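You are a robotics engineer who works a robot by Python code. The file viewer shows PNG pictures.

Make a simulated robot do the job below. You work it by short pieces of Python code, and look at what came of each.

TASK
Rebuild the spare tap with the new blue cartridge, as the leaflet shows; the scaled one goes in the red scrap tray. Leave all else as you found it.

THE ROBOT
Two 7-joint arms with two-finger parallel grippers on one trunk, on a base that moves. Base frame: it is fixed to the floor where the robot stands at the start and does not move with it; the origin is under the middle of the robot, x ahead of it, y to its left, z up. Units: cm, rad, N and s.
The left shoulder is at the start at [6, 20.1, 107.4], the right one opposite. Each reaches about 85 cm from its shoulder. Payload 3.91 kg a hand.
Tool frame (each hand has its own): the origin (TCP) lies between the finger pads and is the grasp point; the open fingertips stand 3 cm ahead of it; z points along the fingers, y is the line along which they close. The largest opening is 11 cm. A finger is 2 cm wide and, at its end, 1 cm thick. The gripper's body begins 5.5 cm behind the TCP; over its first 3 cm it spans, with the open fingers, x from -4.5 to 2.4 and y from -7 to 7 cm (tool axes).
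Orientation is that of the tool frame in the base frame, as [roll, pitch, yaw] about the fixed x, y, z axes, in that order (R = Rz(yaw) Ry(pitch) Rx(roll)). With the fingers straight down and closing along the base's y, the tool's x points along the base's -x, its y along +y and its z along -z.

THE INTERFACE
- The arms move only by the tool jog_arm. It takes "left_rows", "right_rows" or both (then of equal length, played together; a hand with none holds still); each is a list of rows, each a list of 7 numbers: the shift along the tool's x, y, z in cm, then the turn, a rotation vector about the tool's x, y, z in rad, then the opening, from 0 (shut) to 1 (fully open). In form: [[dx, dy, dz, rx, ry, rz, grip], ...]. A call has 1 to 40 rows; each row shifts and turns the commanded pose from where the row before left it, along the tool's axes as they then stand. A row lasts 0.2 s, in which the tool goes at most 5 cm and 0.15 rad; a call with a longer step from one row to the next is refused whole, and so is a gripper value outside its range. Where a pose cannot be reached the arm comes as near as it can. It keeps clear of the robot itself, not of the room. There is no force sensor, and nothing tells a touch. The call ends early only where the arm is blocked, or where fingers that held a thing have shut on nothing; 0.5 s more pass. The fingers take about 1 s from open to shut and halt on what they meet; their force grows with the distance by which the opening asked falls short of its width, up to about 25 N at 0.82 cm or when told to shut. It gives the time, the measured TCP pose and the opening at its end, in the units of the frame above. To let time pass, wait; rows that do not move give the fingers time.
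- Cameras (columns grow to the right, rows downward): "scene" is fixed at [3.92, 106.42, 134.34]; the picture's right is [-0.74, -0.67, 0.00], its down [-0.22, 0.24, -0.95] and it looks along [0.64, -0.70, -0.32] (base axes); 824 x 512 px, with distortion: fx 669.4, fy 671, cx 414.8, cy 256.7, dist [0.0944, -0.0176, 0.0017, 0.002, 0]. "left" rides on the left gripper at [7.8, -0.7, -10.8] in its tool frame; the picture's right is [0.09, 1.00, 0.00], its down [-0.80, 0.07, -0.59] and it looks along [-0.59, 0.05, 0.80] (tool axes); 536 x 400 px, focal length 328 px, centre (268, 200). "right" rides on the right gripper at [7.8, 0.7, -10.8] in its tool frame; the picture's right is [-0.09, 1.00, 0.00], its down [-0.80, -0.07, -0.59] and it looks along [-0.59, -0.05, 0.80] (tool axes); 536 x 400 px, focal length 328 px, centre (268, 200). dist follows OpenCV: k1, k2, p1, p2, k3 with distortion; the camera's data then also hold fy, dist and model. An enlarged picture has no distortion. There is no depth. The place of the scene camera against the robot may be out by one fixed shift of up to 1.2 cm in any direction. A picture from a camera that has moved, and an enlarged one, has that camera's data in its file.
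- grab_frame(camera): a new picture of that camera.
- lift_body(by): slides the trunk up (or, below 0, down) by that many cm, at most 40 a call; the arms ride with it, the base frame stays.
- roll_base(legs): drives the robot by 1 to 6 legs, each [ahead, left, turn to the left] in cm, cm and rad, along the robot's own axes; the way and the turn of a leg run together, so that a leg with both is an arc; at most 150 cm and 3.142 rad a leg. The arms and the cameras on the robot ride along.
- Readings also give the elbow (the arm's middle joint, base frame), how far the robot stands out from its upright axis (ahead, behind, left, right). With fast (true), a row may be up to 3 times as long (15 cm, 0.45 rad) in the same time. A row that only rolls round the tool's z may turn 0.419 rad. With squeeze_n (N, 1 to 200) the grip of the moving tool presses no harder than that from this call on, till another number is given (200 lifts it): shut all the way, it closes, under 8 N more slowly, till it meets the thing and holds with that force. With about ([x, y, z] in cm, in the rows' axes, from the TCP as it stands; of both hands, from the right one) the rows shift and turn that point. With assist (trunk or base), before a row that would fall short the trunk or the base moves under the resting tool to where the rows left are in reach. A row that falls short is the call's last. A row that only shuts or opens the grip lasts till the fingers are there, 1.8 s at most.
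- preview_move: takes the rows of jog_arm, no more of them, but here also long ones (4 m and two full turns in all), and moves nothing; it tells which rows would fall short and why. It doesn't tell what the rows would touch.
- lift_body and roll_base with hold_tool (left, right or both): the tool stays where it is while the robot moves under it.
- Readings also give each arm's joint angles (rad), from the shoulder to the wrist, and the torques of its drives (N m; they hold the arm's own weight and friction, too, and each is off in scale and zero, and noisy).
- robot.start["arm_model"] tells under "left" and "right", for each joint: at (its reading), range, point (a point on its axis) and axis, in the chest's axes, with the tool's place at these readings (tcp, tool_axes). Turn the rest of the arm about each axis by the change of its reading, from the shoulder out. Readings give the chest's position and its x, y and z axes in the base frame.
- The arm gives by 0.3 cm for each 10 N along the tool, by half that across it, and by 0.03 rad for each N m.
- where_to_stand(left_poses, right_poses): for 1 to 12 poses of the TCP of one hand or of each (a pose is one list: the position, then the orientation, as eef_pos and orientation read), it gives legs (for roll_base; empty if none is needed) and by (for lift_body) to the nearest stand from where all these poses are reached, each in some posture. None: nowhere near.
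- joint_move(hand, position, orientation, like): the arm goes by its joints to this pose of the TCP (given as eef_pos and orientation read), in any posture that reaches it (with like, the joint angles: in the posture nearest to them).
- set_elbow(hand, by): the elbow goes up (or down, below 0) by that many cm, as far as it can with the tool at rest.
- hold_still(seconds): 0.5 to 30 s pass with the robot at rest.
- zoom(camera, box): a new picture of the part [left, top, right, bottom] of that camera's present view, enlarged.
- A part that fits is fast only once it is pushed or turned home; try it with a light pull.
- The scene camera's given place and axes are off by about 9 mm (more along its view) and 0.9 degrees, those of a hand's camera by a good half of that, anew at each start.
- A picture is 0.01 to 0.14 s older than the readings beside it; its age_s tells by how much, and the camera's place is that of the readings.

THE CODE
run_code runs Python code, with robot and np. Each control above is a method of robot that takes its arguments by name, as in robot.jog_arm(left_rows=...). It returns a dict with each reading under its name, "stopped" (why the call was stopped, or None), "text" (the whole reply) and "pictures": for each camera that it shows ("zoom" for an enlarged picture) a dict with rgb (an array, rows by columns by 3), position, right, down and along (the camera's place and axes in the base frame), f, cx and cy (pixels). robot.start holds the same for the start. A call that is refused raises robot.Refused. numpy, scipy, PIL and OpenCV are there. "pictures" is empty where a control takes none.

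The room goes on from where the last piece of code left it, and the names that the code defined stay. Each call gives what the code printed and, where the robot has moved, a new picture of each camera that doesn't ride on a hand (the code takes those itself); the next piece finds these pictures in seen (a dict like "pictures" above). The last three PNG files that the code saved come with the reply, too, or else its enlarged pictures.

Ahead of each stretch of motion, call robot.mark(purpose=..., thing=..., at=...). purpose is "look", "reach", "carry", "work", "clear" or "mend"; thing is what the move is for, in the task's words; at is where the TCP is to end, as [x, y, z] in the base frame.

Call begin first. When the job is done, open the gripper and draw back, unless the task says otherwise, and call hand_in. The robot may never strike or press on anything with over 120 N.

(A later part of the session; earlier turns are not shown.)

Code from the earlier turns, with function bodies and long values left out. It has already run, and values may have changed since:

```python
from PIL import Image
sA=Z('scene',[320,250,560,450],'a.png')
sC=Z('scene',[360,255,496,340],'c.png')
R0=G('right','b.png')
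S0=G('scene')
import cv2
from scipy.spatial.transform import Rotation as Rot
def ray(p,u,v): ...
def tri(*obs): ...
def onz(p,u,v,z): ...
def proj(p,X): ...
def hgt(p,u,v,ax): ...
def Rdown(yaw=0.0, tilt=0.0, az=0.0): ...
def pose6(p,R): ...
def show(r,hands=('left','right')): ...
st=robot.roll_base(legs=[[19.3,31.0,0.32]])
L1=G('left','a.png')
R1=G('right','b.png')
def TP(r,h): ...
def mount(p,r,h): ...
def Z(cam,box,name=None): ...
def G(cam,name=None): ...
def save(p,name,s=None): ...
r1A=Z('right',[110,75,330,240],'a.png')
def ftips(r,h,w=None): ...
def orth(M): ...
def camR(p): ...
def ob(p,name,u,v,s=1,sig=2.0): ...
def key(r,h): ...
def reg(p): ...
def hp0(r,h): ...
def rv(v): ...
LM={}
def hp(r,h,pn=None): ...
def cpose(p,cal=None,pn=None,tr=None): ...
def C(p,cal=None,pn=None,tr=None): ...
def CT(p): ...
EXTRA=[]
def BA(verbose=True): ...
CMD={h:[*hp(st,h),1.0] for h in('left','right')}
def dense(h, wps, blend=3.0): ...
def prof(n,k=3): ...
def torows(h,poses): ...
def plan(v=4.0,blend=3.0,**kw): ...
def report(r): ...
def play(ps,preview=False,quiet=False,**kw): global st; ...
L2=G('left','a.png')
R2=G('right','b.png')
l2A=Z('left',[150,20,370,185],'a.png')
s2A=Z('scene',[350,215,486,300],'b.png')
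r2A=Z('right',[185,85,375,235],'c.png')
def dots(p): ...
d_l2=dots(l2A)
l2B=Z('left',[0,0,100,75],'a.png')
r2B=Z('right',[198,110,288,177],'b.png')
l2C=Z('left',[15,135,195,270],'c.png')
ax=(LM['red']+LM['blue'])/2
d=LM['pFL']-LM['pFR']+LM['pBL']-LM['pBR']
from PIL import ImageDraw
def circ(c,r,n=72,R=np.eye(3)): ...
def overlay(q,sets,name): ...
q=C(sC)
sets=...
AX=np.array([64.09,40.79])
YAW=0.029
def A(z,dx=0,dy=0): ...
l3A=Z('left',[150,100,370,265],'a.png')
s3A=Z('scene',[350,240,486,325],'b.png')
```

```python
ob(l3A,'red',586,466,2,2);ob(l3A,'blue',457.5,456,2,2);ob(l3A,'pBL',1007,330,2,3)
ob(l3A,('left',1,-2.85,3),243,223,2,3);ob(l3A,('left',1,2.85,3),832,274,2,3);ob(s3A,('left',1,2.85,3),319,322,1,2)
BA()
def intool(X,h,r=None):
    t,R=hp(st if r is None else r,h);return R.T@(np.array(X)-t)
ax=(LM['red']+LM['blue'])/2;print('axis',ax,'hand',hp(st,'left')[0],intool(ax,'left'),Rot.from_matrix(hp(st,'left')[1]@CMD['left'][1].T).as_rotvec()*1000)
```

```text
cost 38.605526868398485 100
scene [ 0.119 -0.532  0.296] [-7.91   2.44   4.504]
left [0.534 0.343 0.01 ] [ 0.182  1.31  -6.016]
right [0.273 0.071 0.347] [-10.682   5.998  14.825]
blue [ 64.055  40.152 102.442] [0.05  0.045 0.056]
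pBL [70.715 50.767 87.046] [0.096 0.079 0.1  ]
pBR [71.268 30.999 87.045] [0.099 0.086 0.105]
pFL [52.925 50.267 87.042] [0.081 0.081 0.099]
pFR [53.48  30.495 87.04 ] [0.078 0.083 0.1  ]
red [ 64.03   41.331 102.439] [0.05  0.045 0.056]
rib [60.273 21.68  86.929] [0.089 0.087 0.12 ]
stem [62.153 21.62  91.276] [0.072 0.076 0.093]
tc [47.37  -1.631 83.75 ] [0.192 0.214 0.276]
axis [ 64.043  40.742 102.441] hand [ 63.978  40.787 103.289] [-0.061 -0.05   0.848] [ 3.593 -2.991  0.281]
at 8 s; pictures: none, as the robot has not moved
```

```python
def grip(h,g,**kw): return play({h:[(CMD[h][0],CMD[h][1],g)]},**kw)
grip('left',0.0)
LEV=list(CMD['left']);st_lev=st
l4A=Z('left',[150,100,370,265]);s4A=Z('scene',[350,240,486,325])
robot.mark(purpose='work',thing='lever',at=list(A(107.5)))
play(plan(v=0.8,left=[(A(107.5),Rdown(YAW),0.0)]))
l5A=Z('left',[150,100,370,265],'a.png');s5A=Z('scene',[350,230,486,315],'b.png');save(l4A,'c.png')
```

```text
t 9.1 stopped None chest [14.15, 33.87, 107.3]
left [ 63.89  40.63 103.3 ] w 4.33 | read-cmd [-0.2  -0.16 -0.05] [ 4.679 -2.864  0.6  ] 
    q [-0.417, 0.972, 0.468, 1.138, -0.653, 1.403, 0.67] tau [-5.25, -16.99, 3.83, -3.89, 0.16, 0.58, 0.03]
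right [ 50.85  18.72 113.86] w 10.98 | read-cmd [-0.005 -0.037 -0.123] [ 1.96   2.821 -0.445] 
    q [-1.23, -0.316, -0.829, 1.941, -0.543, 1.581, 0.201] tau [-1.04, 4.44, 3.53, -5.78, -0.04, 0.03, -0.06]
t 11.0 stopped None chest [14.12, 33.87, 107.27]
left [ 64.13  40.77 107.39] w 4.33 | read-cmd [ 0.04 -0.02 -0.11] [ 4.649 -1.865  0.597] 
    q [-0.436, 0.951, 0.504, 1.045, -0.653, 1.517, 0.649] tau [-5.6, -17.6, 3.69, -5.08, 0.03, 0.07, -0.01]
right [ 50.84  18.73 113.87] w 10.98 | read-cmd [-0.015 -0.027 -0.113] [ 1.96   2.821 -0.445] 
    q [-1.23, -0.316, -0.831, 1.941, -0.543, 1.581, 0.199] tau [-1.05, 4.33, 3.37, -5.62, -0.05, 0.03, -0.06]
at 11 s; pictures: scene, a.png, b.png, c.png
```

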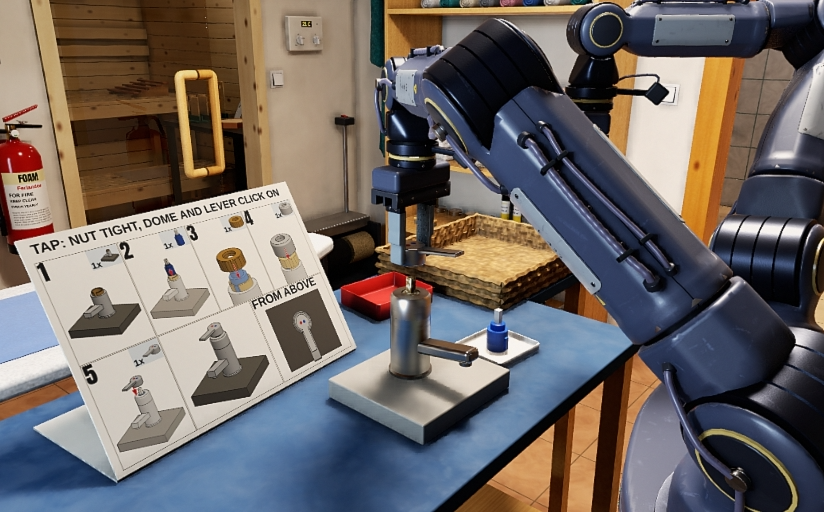

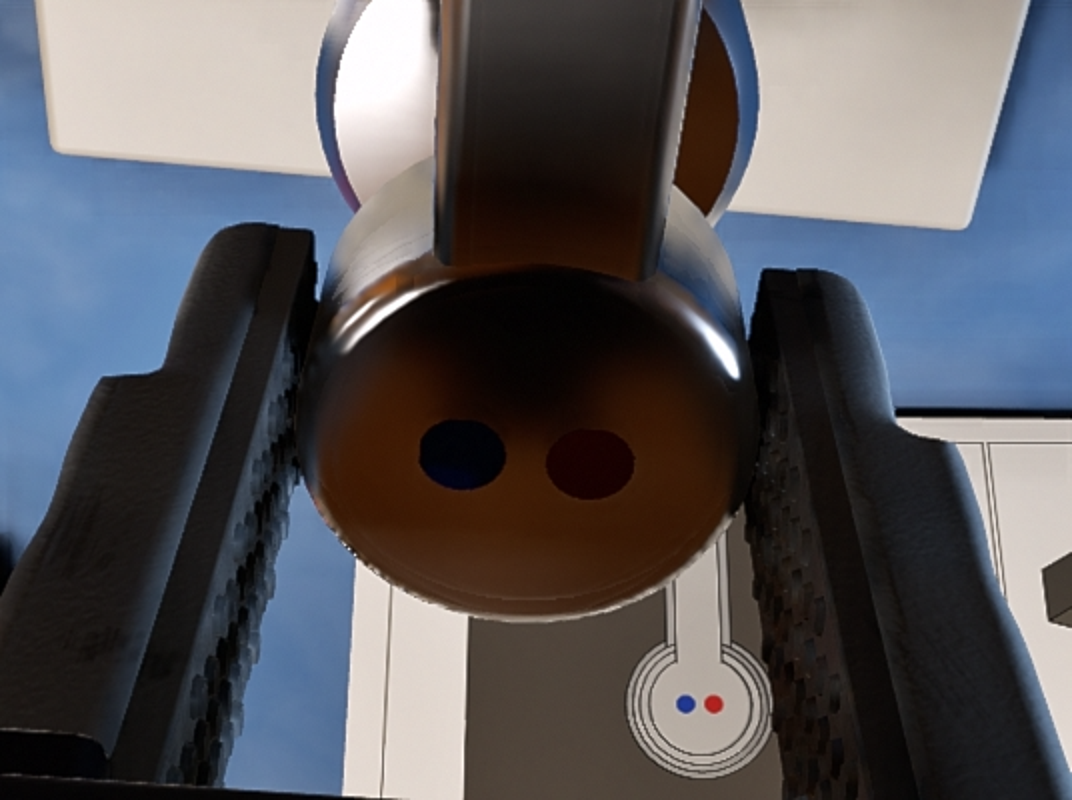

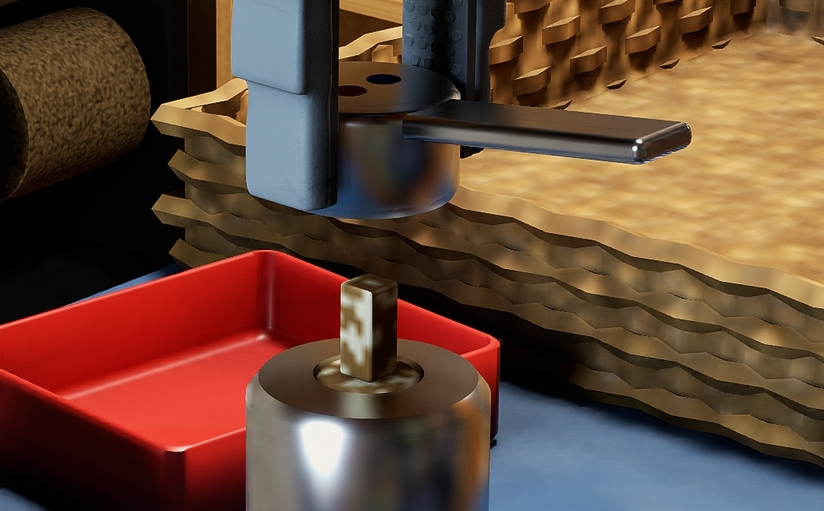

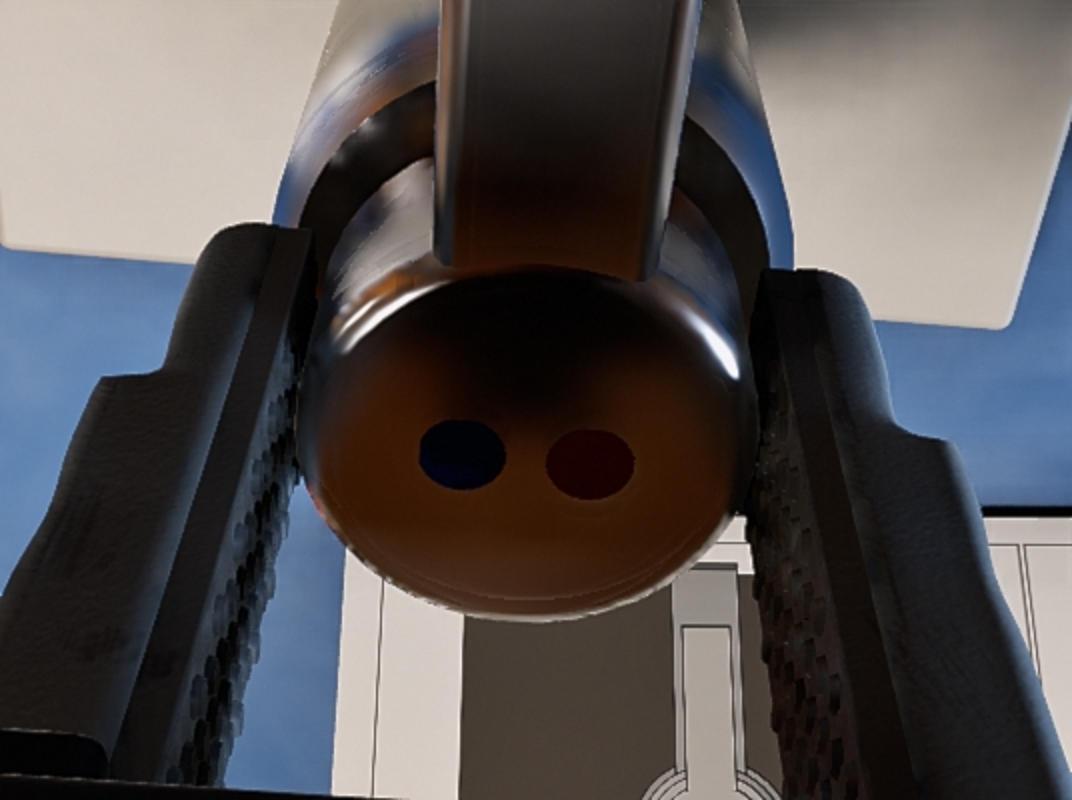

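```python
L5=G('left')
def rect(q,x0,x1,y0,y1,z,res=0.1):
    xs=np.arange(x1,x0,-res);ys=np.arange(y1,y0,-res);X,Y=np.meshgrid(xs,ys,indexing='ij')
    uv=proj(q,np.stack([X.ravel(),Y.ravel(),np.full(X.size,z)],1)).reshape(*X.shape,2).astype(np.float32)-0.5
    return cv2.remap(q['rgb'],uv[...,0],uv[...,1],cv2.INTER_CUBIC)
def bp(a):
    g=a.astype(np.float32)[...,0];g=cv2.GaussianBlur(g,(0,0),2)-cv2.GaussianBlur(g,(0,0),10);g=g[10:-10,10:-10];return (g-g.mean())/g.std()
for pa,pb,box in ((R1,R2,(49,66,3,14)),(R1,L2,(62,74,57,70)),(R1,S0,(50,72,57,74)),(R1,L1,(49,60,56,66)),(L2,S0,(62,74,57,70)),(R0,R1,(49,66,3,14))):
    qa,qb=C(pa),C(pb);zs=np.arange(82.5,85.6,0.05)
    sc=[(bp(rect(qa,*box,z))*bp(rect(qb,*box,z))).mean() for z in zs];print(round(zs[np.argmax(sc)],2),round(float(max(sc)),2))
q=C(s5A);print(hgt(q,369,283,ax),hgt(q,369,373,ax))
```

```text
84.1 0.11
83.8 0.95
83.85 0.12
85.55 0.26
83.9 0.78
83.15 0.13
[ 64.055  40.752 101.646] [64.046 40.744 99.382]
at 11 s; pictures: none, as the robot has not moved
```

```python
ZT=83.85
PL=np.array([59.0,67.5,ZT+3.25])
def up(p,d): return np.array(p)+[0,0,d]
def plan_soft(h,wps,v=4.0,vend=0.5,acc=0.7,v0=1.2,blend=5.0):
    # flowing path that ends slowly
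    f,L=dense(h,wps,blend);n=1
    while True:
        sp=np.array([min(v,v0+1.2*i,vend+acc*(n-1-i)) for i in range(n)])
        if sp.sum()>=L: break
        n+=1
    return {h:[f(u) for u in np.cumsum(sp)/sp.sum()*L]}
ps=plan_soft('left',[([61,57,105],Rdown(YAW),0),(up(PL,7),Rdown(YAW),0),(PL,Rdown(YAW),0)],vend=0.3)
play(ps,preview=True)
robot.mark(purpose='carry',thing='lever',at=list(PL))
play(ps)
l6A=Z('left',[150,100,370,265],'a.png')
def ZS(X,name=None,w=136):
    u,v=proj(C(S0),X);hh=w*512/824;return Z('scene',[u-w/2,min(v-hh/2,512-hh),u+w/2,min(v+hh/2,512)],name)
s6A=ZS(up(PL,-2),'b.png')
```

```text
every row is in reach
t 14.0 stopped None chest [14.07, 34.1, 107.27]
left [58.82 67.45 87.34] w 4.33 | read-cmd [-0.18 -0.05  0.24] [ 3.591  0.103 -0.407] 
    q [0.19, 0.887, 0.37, 1.527, -0.81, 0.963, 0.311] tau [-4.1, -13.84, 2.81, -1.93, -0.11, 0.01, 0.02]
right [ 50.79  18.71 113.94] w 10.98 | read-cmd [-0.065 -0.047 -0.043] [ 0.309  1.692 -0.444] 
    q [-1.23, -0.316, -0.831, 1.943, -0.545, 1.58, 0.201] tau [-1.02, 5.11, 3.22, -5.51, -0.03, -0.09, -0.12]
at 14 s; pictures: scene, a.png, b.png
```

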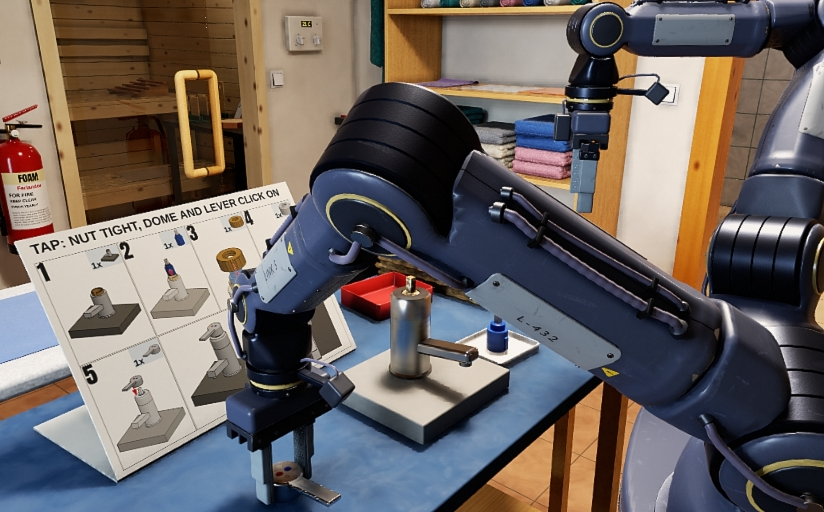

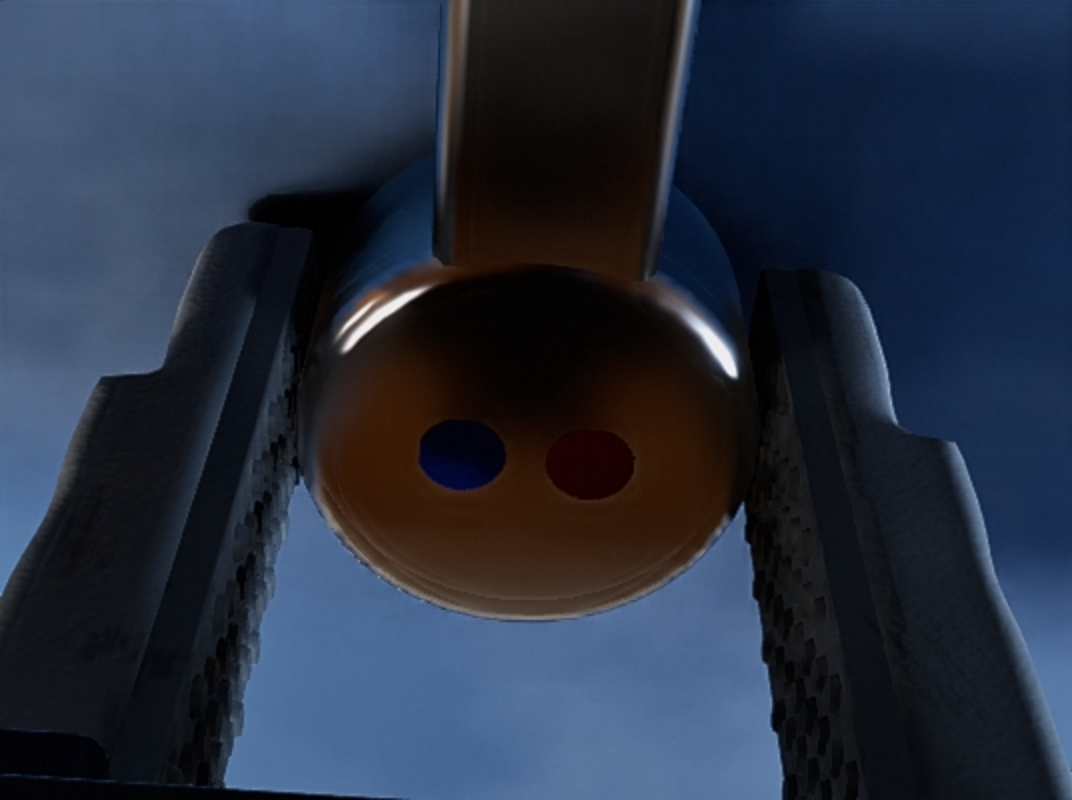

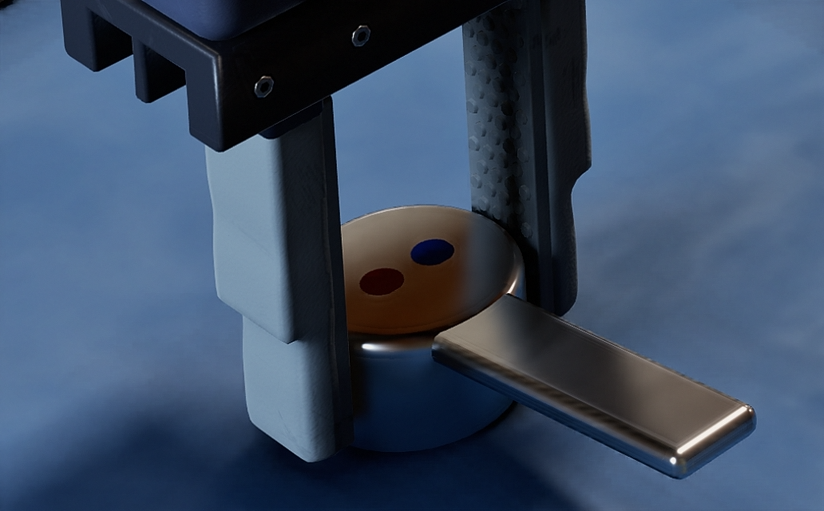

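```python
C(l6A);print(hp(st,'left')[0]);st_pl=st
robot.mark(purpose='clear',thing='lever',at=list(up(PL,6)))
grip('left',0.52)
l7A=Z('left',[150,100,370,265],'c.png');s7A=ZS(up(PL,-2))
robot.mark(purpose='reach',thing='dome',at=list(A(99.6)))
play(plan_soft('left',[(up(PL,8),Rdown(YAW),0.56),([62,55,108],Rdown(YAW),0.68),(A(108.5),Rdown(YAW),0.68),(A(99.6),Rdown(YAW),0.66)],blend=3.5,vend=0.4))
l8A=Z('left',[130,80,390,275],'a.png');s8A=Z('scene',[350,250,486,335],'b.png')
C(l8A);print(hp(st,'left')[0])
sets=[circ(ax+[0,0,-3.1],2.55),circ(ax+[0,0,-3.1],1.3),circ(ax+[0,0,-3.55],2.87),circ(ax+[0,0,-6.27],2.87),ftips(st,'left')]
overlay(C(l8A),sets,'a.png');overlay(C(s8A),sets,'b.png')
```

```text
[58.862 67.446 87.365]
t 15.7 stopped None chest [14.08, 34.11, 107.26]
left [58.85 67.51 87.18] w 5.71 | read-cmd [-0.15  0.01  0.08] [ 3.591  0.103 -0.407] 
    q [0.188, 0.89, 0.368, 1.524, -0.812, 0.96, 0.309] tau [-5.74, -15.76, 4.43, -3.77, 0.01, 0.11, -0.01]
right [ 50.81  18.72 113.92] w 10.98 | read-cmd [-0.045 -0.037 -0.063] [ 0.309  1.692 -0.444] 
    q [-1.23, -0.316, -0.831, 1.943, -0.543, 1.58, 0.201] tau [-1.1, 4.82, 2.97, -5.68, -0.01, -0.02, -0.04]
t 20.0 stopped None chest [14.11, 33.94, 107.36]
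left [63.94 40.82 99.58] w 7.22 | read-cmd [-0.15  0.03 -0.02] [3.533 2.104 0.589] 
    q [-0.391, 1.014, 0.461, 1.187, -0.679, 1.323, 0.689] tau [-5.01, -17.44, 3.97, -4.31, -0.05, -0.08, -0.01]
right [ 50.82  18.61 113.84] w 10.98 | read-cmd [-0.035 -0.147 -0.143] [ 1.96   2.821 -0.445] 
    q [-1.23, -0.316, -0.831, 1.941, -0.543, 1.581, 0.199] tau [-1.07, 5.1, 3.18, -5.65, -0.04, 0.01, -0.08]
[63.961 40.856 99.597]
at 20 s; pictures: scene, c.png, a.png, b.png
```

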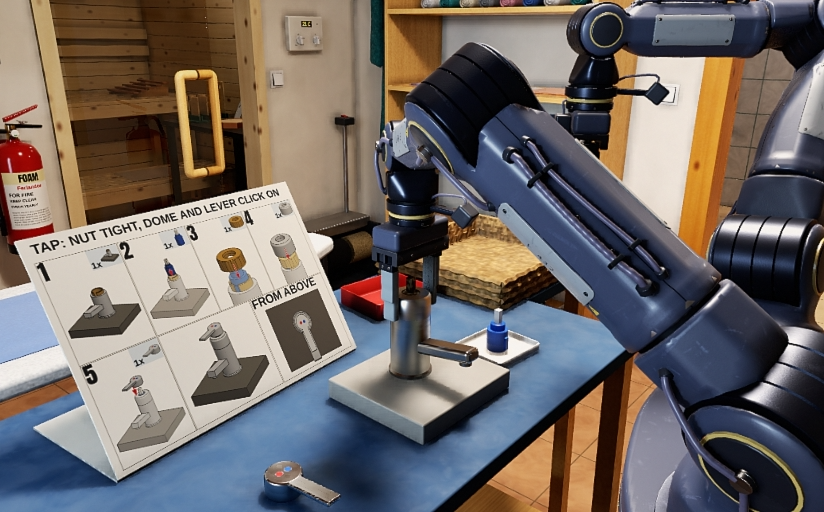

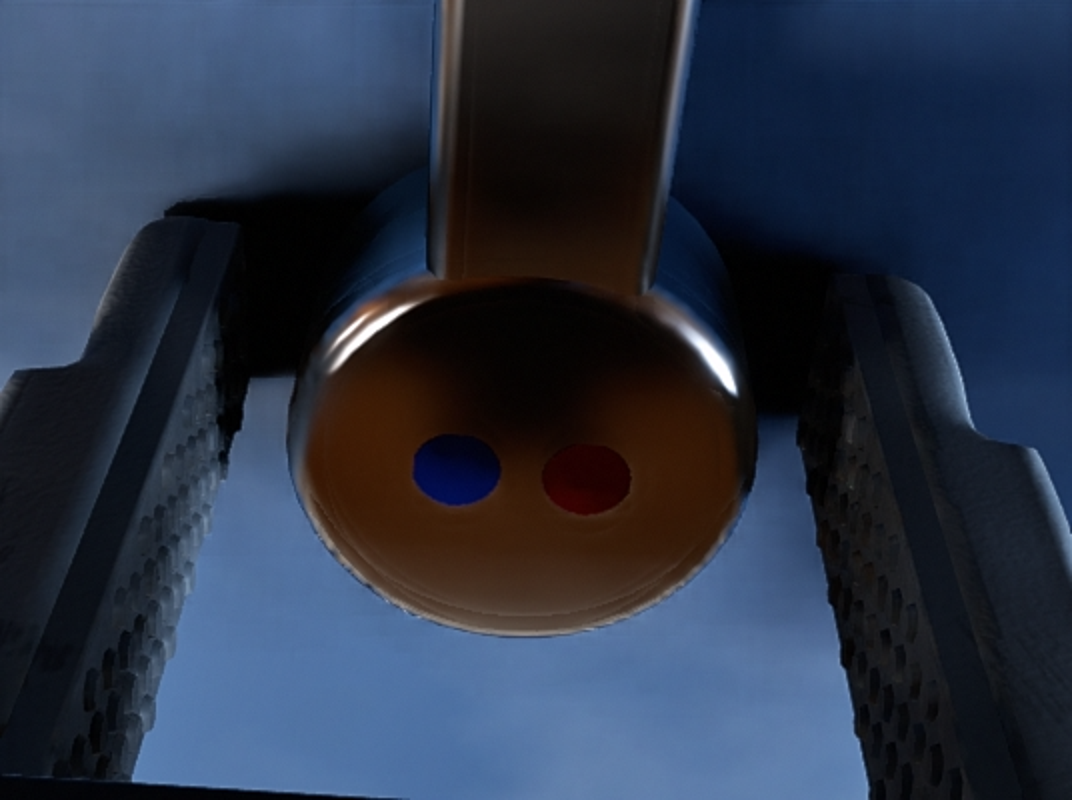

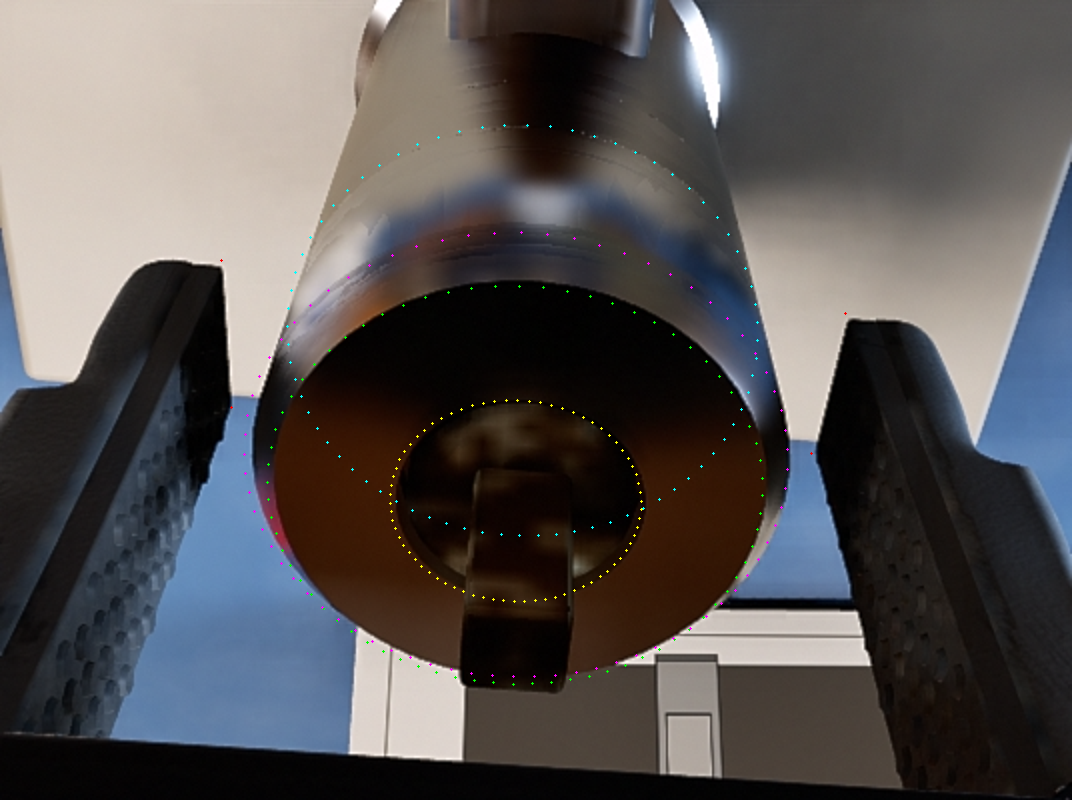

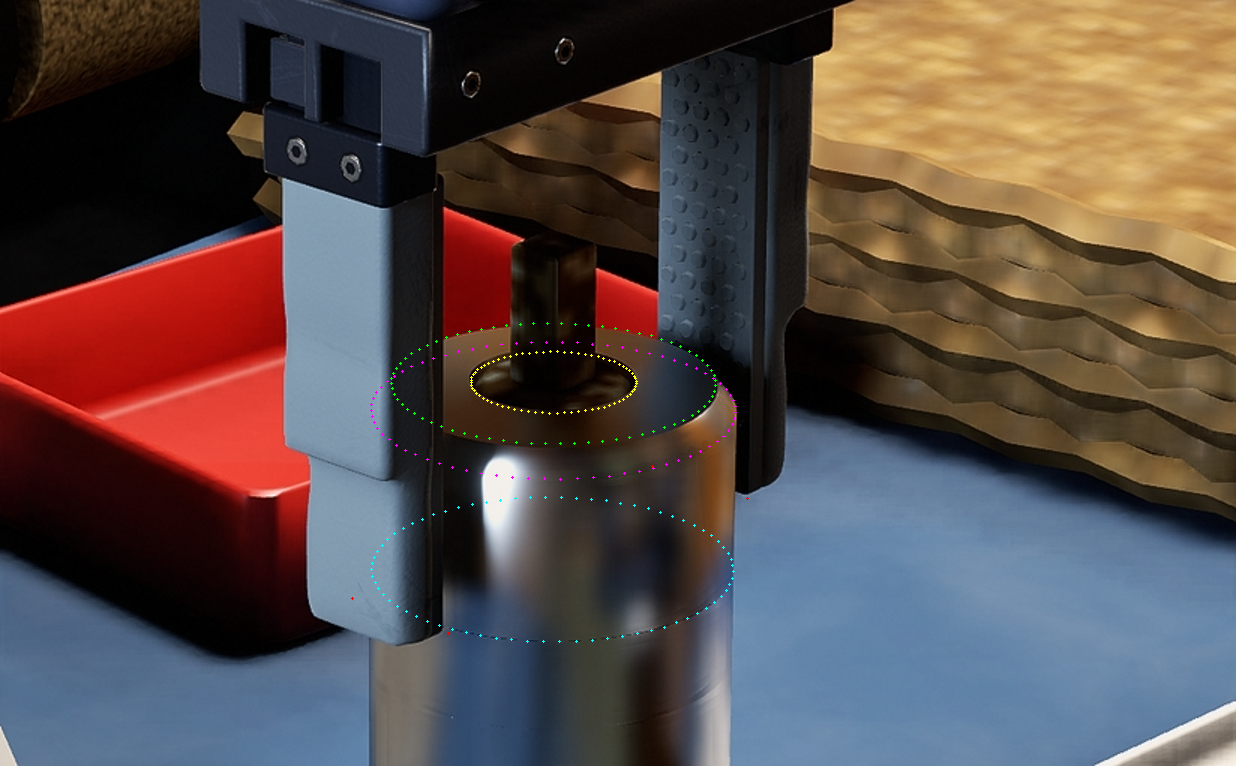

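```python
sLevPark=ZS(up(PL,-2))
grip('left',0.0)
DOME=list(CMD['left']);st_dome=st
l9A=Z('left',[130,80,390,275],'c.png');s9A=Z('scene',[350,250,486,335])
robot.mark(purpose='work',thing='dome',at=list(A(107.3)))
play(plan(v=0.9,left=[(A(107.3,-0.08,0),Rdown(YAW),0.0)]))
l10A=Z('left',[130,80,390,275],'a.png');s10A=Z('scene',[350,245,486,330],'b.png')
```

```text
t 21.3 stopped None chest [14.11, 33.93, 107.36]
left [63.9  40.81 99.58] w 5.56 | read-cmd [-0.19  0.02 -0.02] [-0.762  5.981 -1.406] 
    q [-0.389, 1.014, 0.461, 1.187, -0.675, 1.325, 0.686] tau [-3.96, -17.33, 3.52, -5.51, -0.42, 0.26, -0.02]
right [ 50.83  18.62 113.83] w 10.98 | read-cmd [-0.025 -0.137 -0.153] [ 1.96   2.821 -0.445] 
    q [-1.232, -0.314, -0.831, 1.941, -0.543, 1.58, 0.199] tau [-0.84, 4.33, 3.46, -5.83, -0.07, 0.05, -0.04]
t 23.8 stopped None chest [14.14, 33.88, 107.46]
left [ 63.78  40.69 107.22] w 5.56 | read-cmd [-0.23 -0.1  -0.08] [1.416 6.044 0.588] 
    q [-0.433, 0.951, 0.503, 1.058, -0.644, 1.51, 0.651] tau [-5.29, -17.09, 3.68, -5.05, 0.03, 0.13, 0.0]
right [ 50.82  18.6  113.83] w 10.98 | read-cmd [-0.035 -0.157 -0.153] [ 1.96   2.821 -0.445] 
    q [-1.23, -0.316, -0.833, 1.943, -0.543, 1.578, 0.199] tau [-1.0, 4.77, 3.26, -5.68, -0.04, 0.02, -0.11]
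at 24 s; pictures: scene, c.png, a.png, b.png
```

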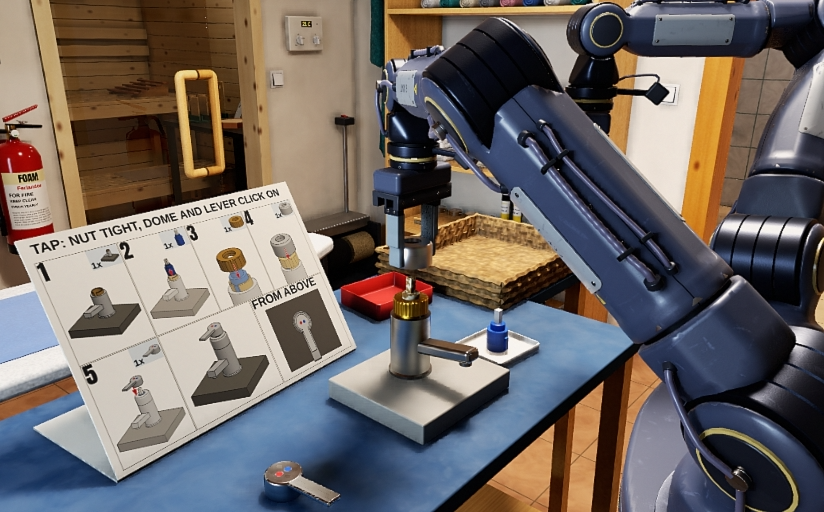

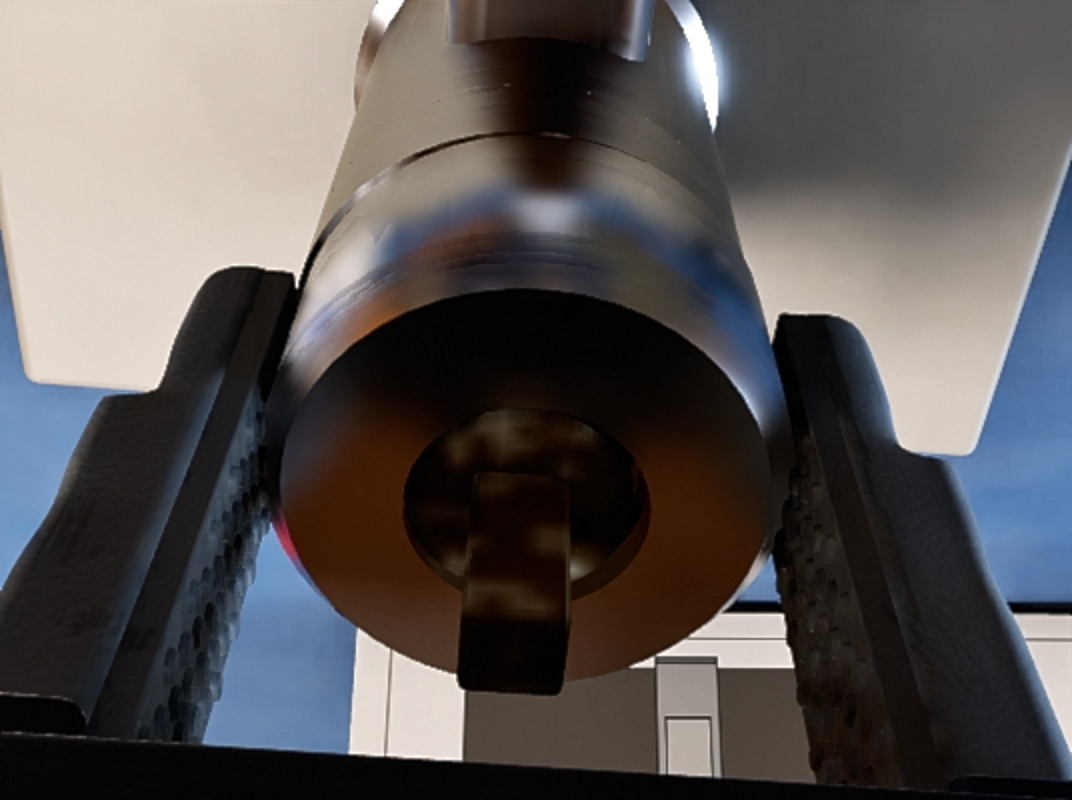

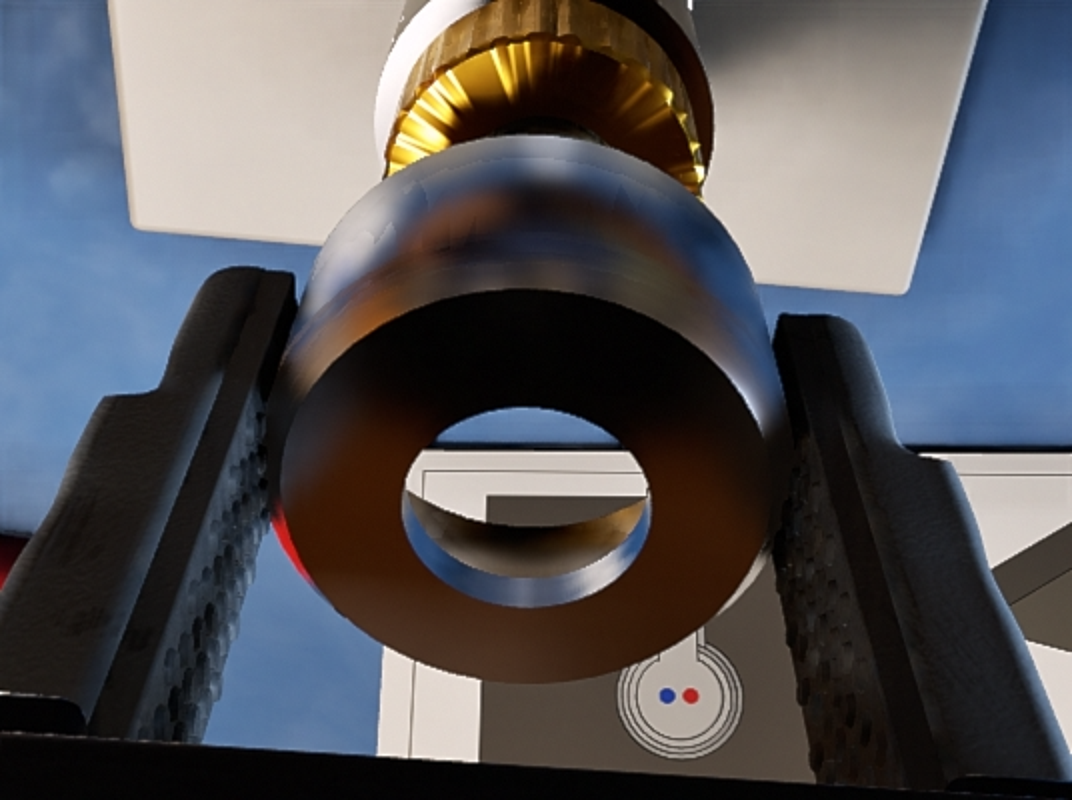

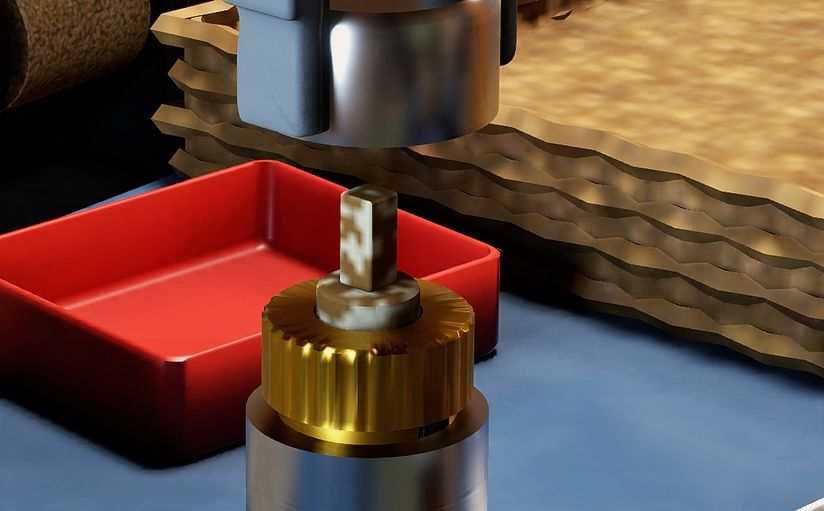

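```python
sNut0=Z('scene',[360,270,460,332],'c.png')
sets=[circ(ax+[0,0,-3.8],2.47),circ(ax+[0,0,-5.8],2.47),circ(ax+[0,0,-6.27],2.87),circ(ax+[0,0,-3.25],1.2)]
overlay(C(sNut0),sets,'c.png')
PD=np.array([60.5,58.0,87.42])
robot.mark(purpose='carry',thing='dome',at=list(PD))
play(plan_soft('left',[([61.5,54,105.5],Rdown(YAW),0),(up(PD,8),Rdown(YAW),0),(PD,Rdown(YAW),0)],vend=0.3))
l11A=Z('left',[130,80,390,275],'a.png');s11A=ZS(up(PD,-2),'b.png')
```

```text
t 26.8 stopped None chest [14.08, 33.98, 107.38]
left [60.44 58.12 87.55] w 5.56 | read-cmd [-0.06  0.12  0.13] [1.475 4.045 0.589] 
    q [0.0, 0.953, 0.368, 1.527, -0.808, 0.972, 0.51] tau [-5.38, -16.88, 4.52, -3.86, 0.05, 0.12, -0.05]
right [ 50.84  18.84 113.93] w 10.98 | read-cmd [-0.015  0.083 -0.053] [ 0.309  1.692 -0.444] 
    q [-1.23, -0.316, -0.831, 1.941, -0.543, 1.581, 0.201] tau [-0.95, 4.74, 3.28, -5.84, -0.03, 0.0, -0.07]
at 27 s; pictures: scene, c.png, a.png, b.png
```

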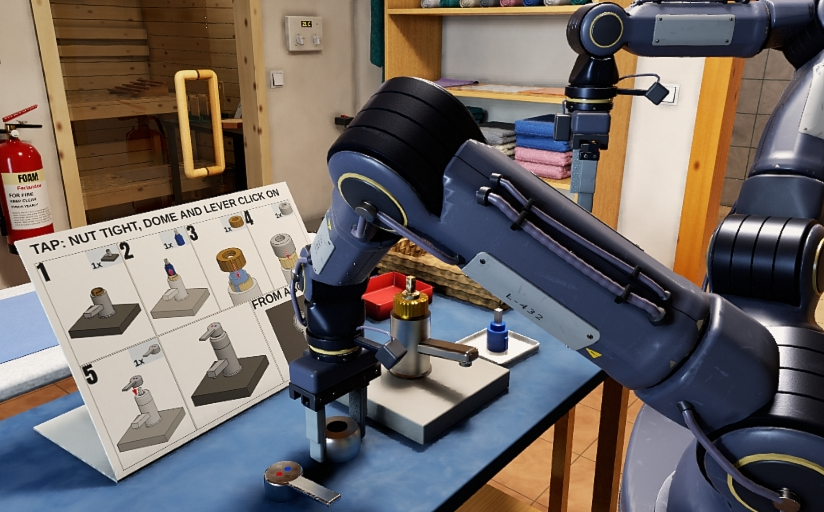

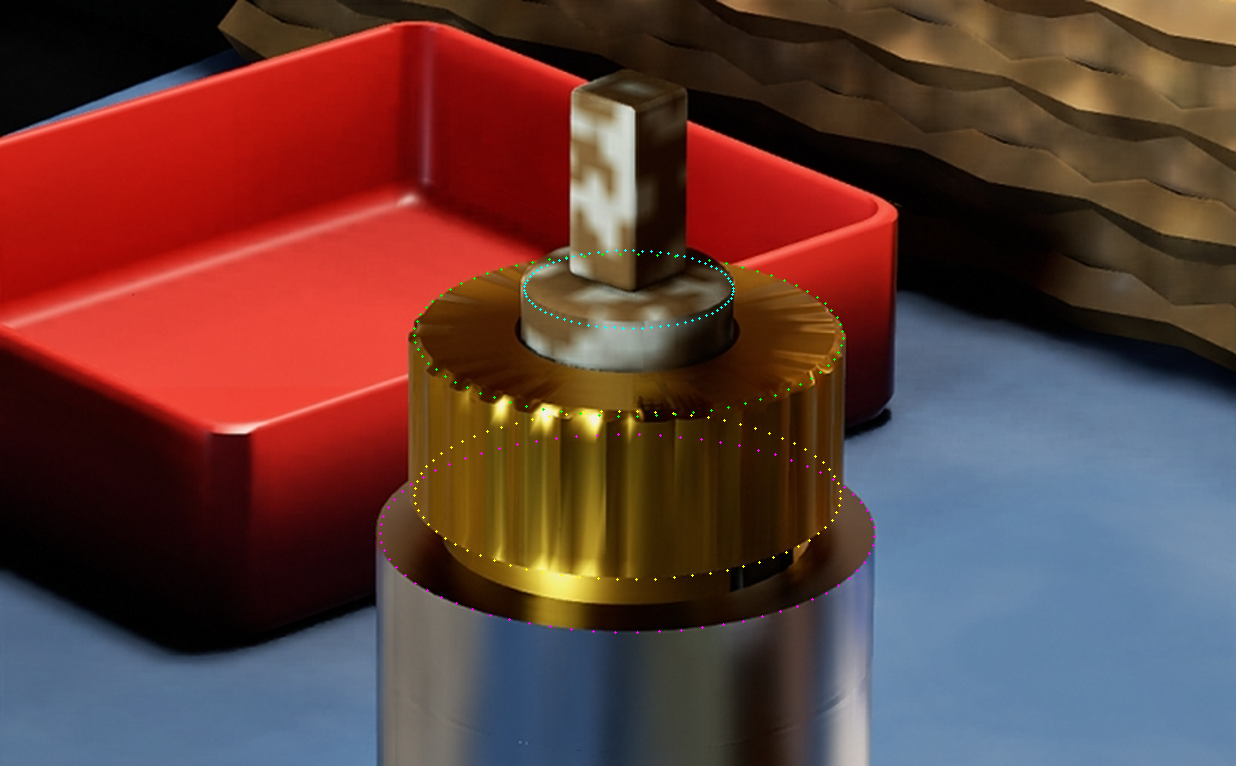

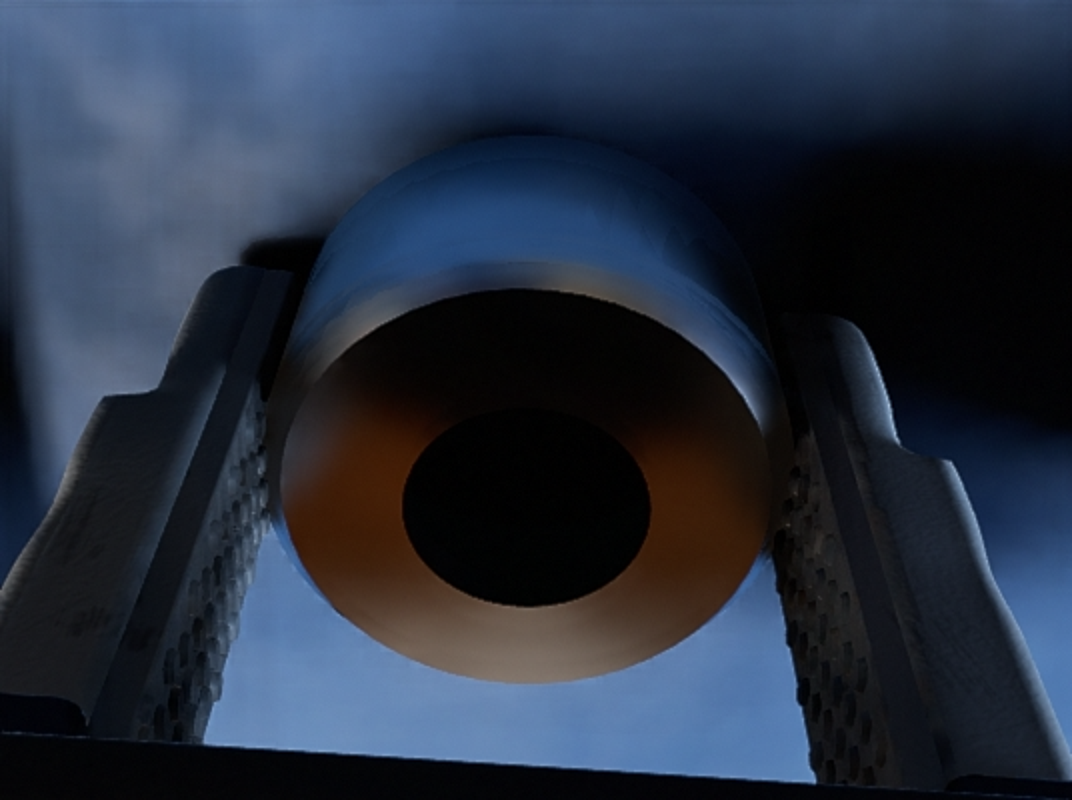

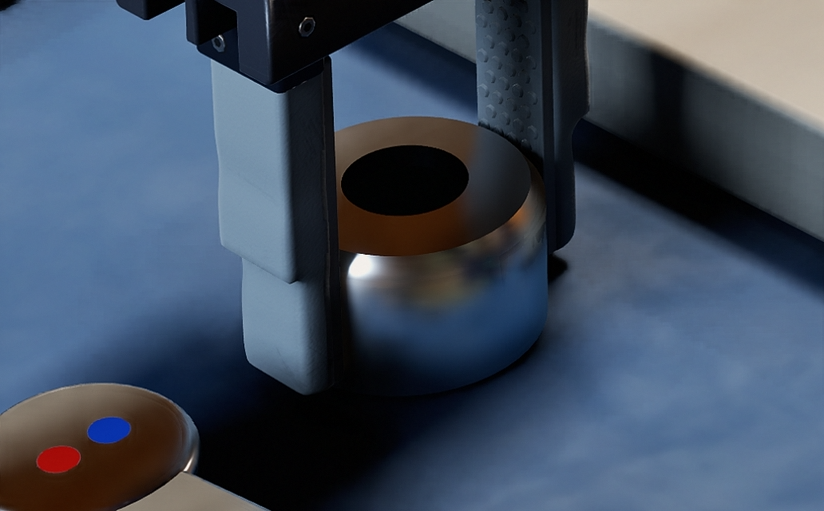

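```python
robot.mark(purpose='clear',thing='dome',at=list(up(PD,6)))
grip('left',0.65,quiet=True);st_pd=st
l12A=Z('left',[130,80,390,275],'c.png');s12A=ZS(up(PD,-2))
NX,NY=0.05,-0.04
Y0=YAW-np.pi
ps=plan_soft('left',[(up(PD,6),Rdown(YAW),0.66),([61,56,104],Rdown(-1.0),0.66),([62.5,48,108],Rdown(-2.0),0.64),(A(107.5,NX,NY),Rdown(-2.8),0.64),(A(99.85,NX,NY),Rdown(Y0),0.58)],v=4.7,blend=3.0,vend=0.5)
play(ps,preview=True)
rows=torows('left',ps['left']);print(len(rows))
print(robot.preview_move(left_rows=rows+[[0,0,0,0,0,-1.3,0.58]]*4)['text'])
```

```text
every row is in reach
28
every row is in reach
at 28 s; pictures: scene, c.png
```

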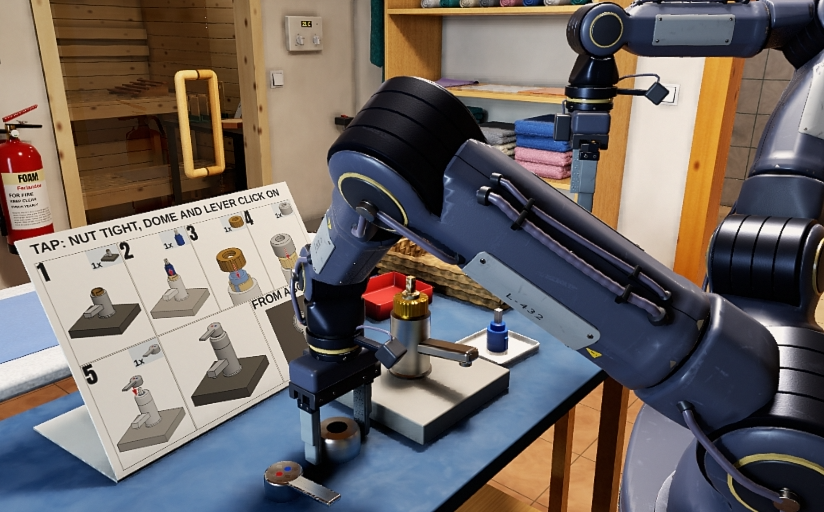

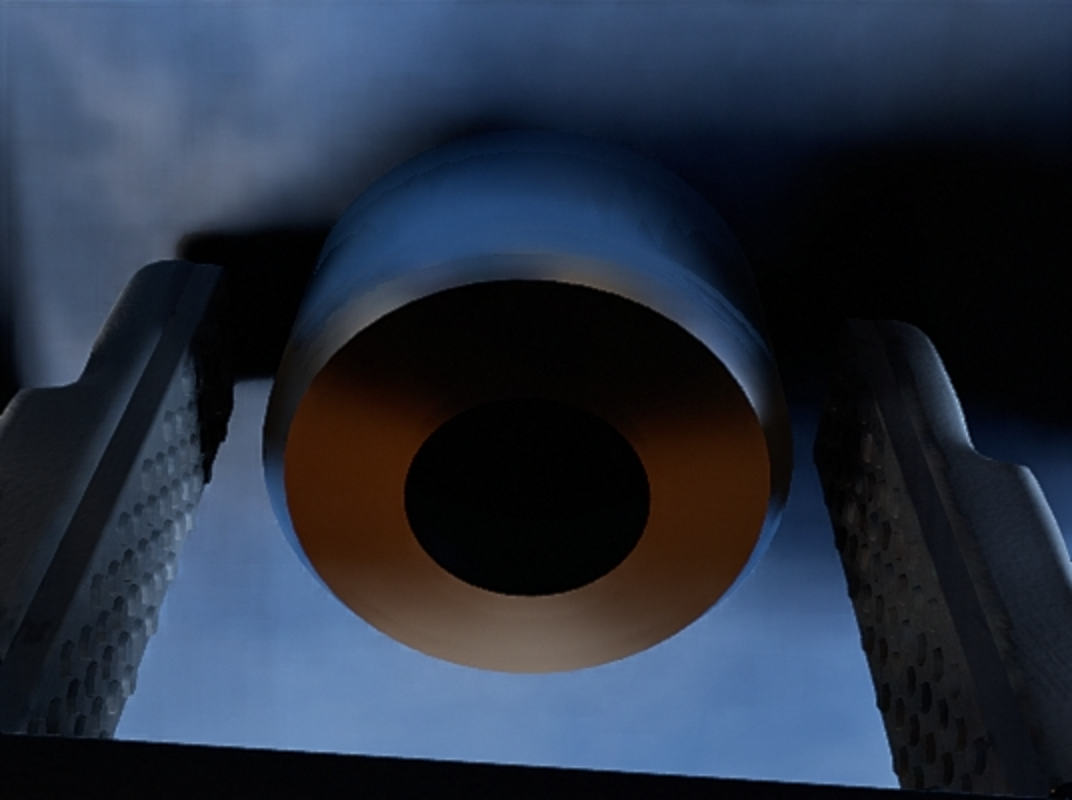

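```python
robot.mark(purpose='reach',thing='nut',at=list(A(99.85)))
play(ps)
L13=G('left');l13A=Z('left',[130,80,390,275],'a.png');s13A=Z('scene',[350,250,486,335],'b.png')
C(l13A);print(hp(st,'left')[0])
nutsets=[circ(ax+[0,0,-3.8],2.47),circ(ax+[0,0,-5.8],2.47),circ(ax+[0,0,-6.27],2.87),circ(ax+[0,0,-3.2],1.2)]
overlay(C(l13A),nutsets+[ftips(st,'left')],'a.png');overlay(C(s13A),nutsets+[ftips(st,'left')],'b.png');overlay(C(L13),[np.array([LM[k] for k in('pFL','pFR','pBL','pBR','stem')])],'c.png')
```

```text
t 33.7 stopped None chest [14.09, 33.93, 107.41]
left [64.07 40.7  99.88] w 6.33 | read-cmd [-0.07 -0.05  0.03] [ 2.454  5.069 -3.006] 
    q [-0.187, 1.173, 0.949, 1.178, -1.077, 1.536, -2.288] tau [-5.85, -17.3, 5.62, -2.61, -0.16, -0.06, 0.05]
right [ 50.85  18.79 113.92] w 10.98 | read-cmd [-0.005  0.033 -0.063] [ 1.96   2.821 -0.445] 
    q [-1.23, -0.316, -0.831, 1.943, -0.543, 1.58, 0.201] tau [-1.11, 4.68, 3.03, -5.74, -0.03, 0.01, -0.1]
[64.037 40.622 99.909]
at 34 s; pictures: scene, a.png, b.png, c.png
```

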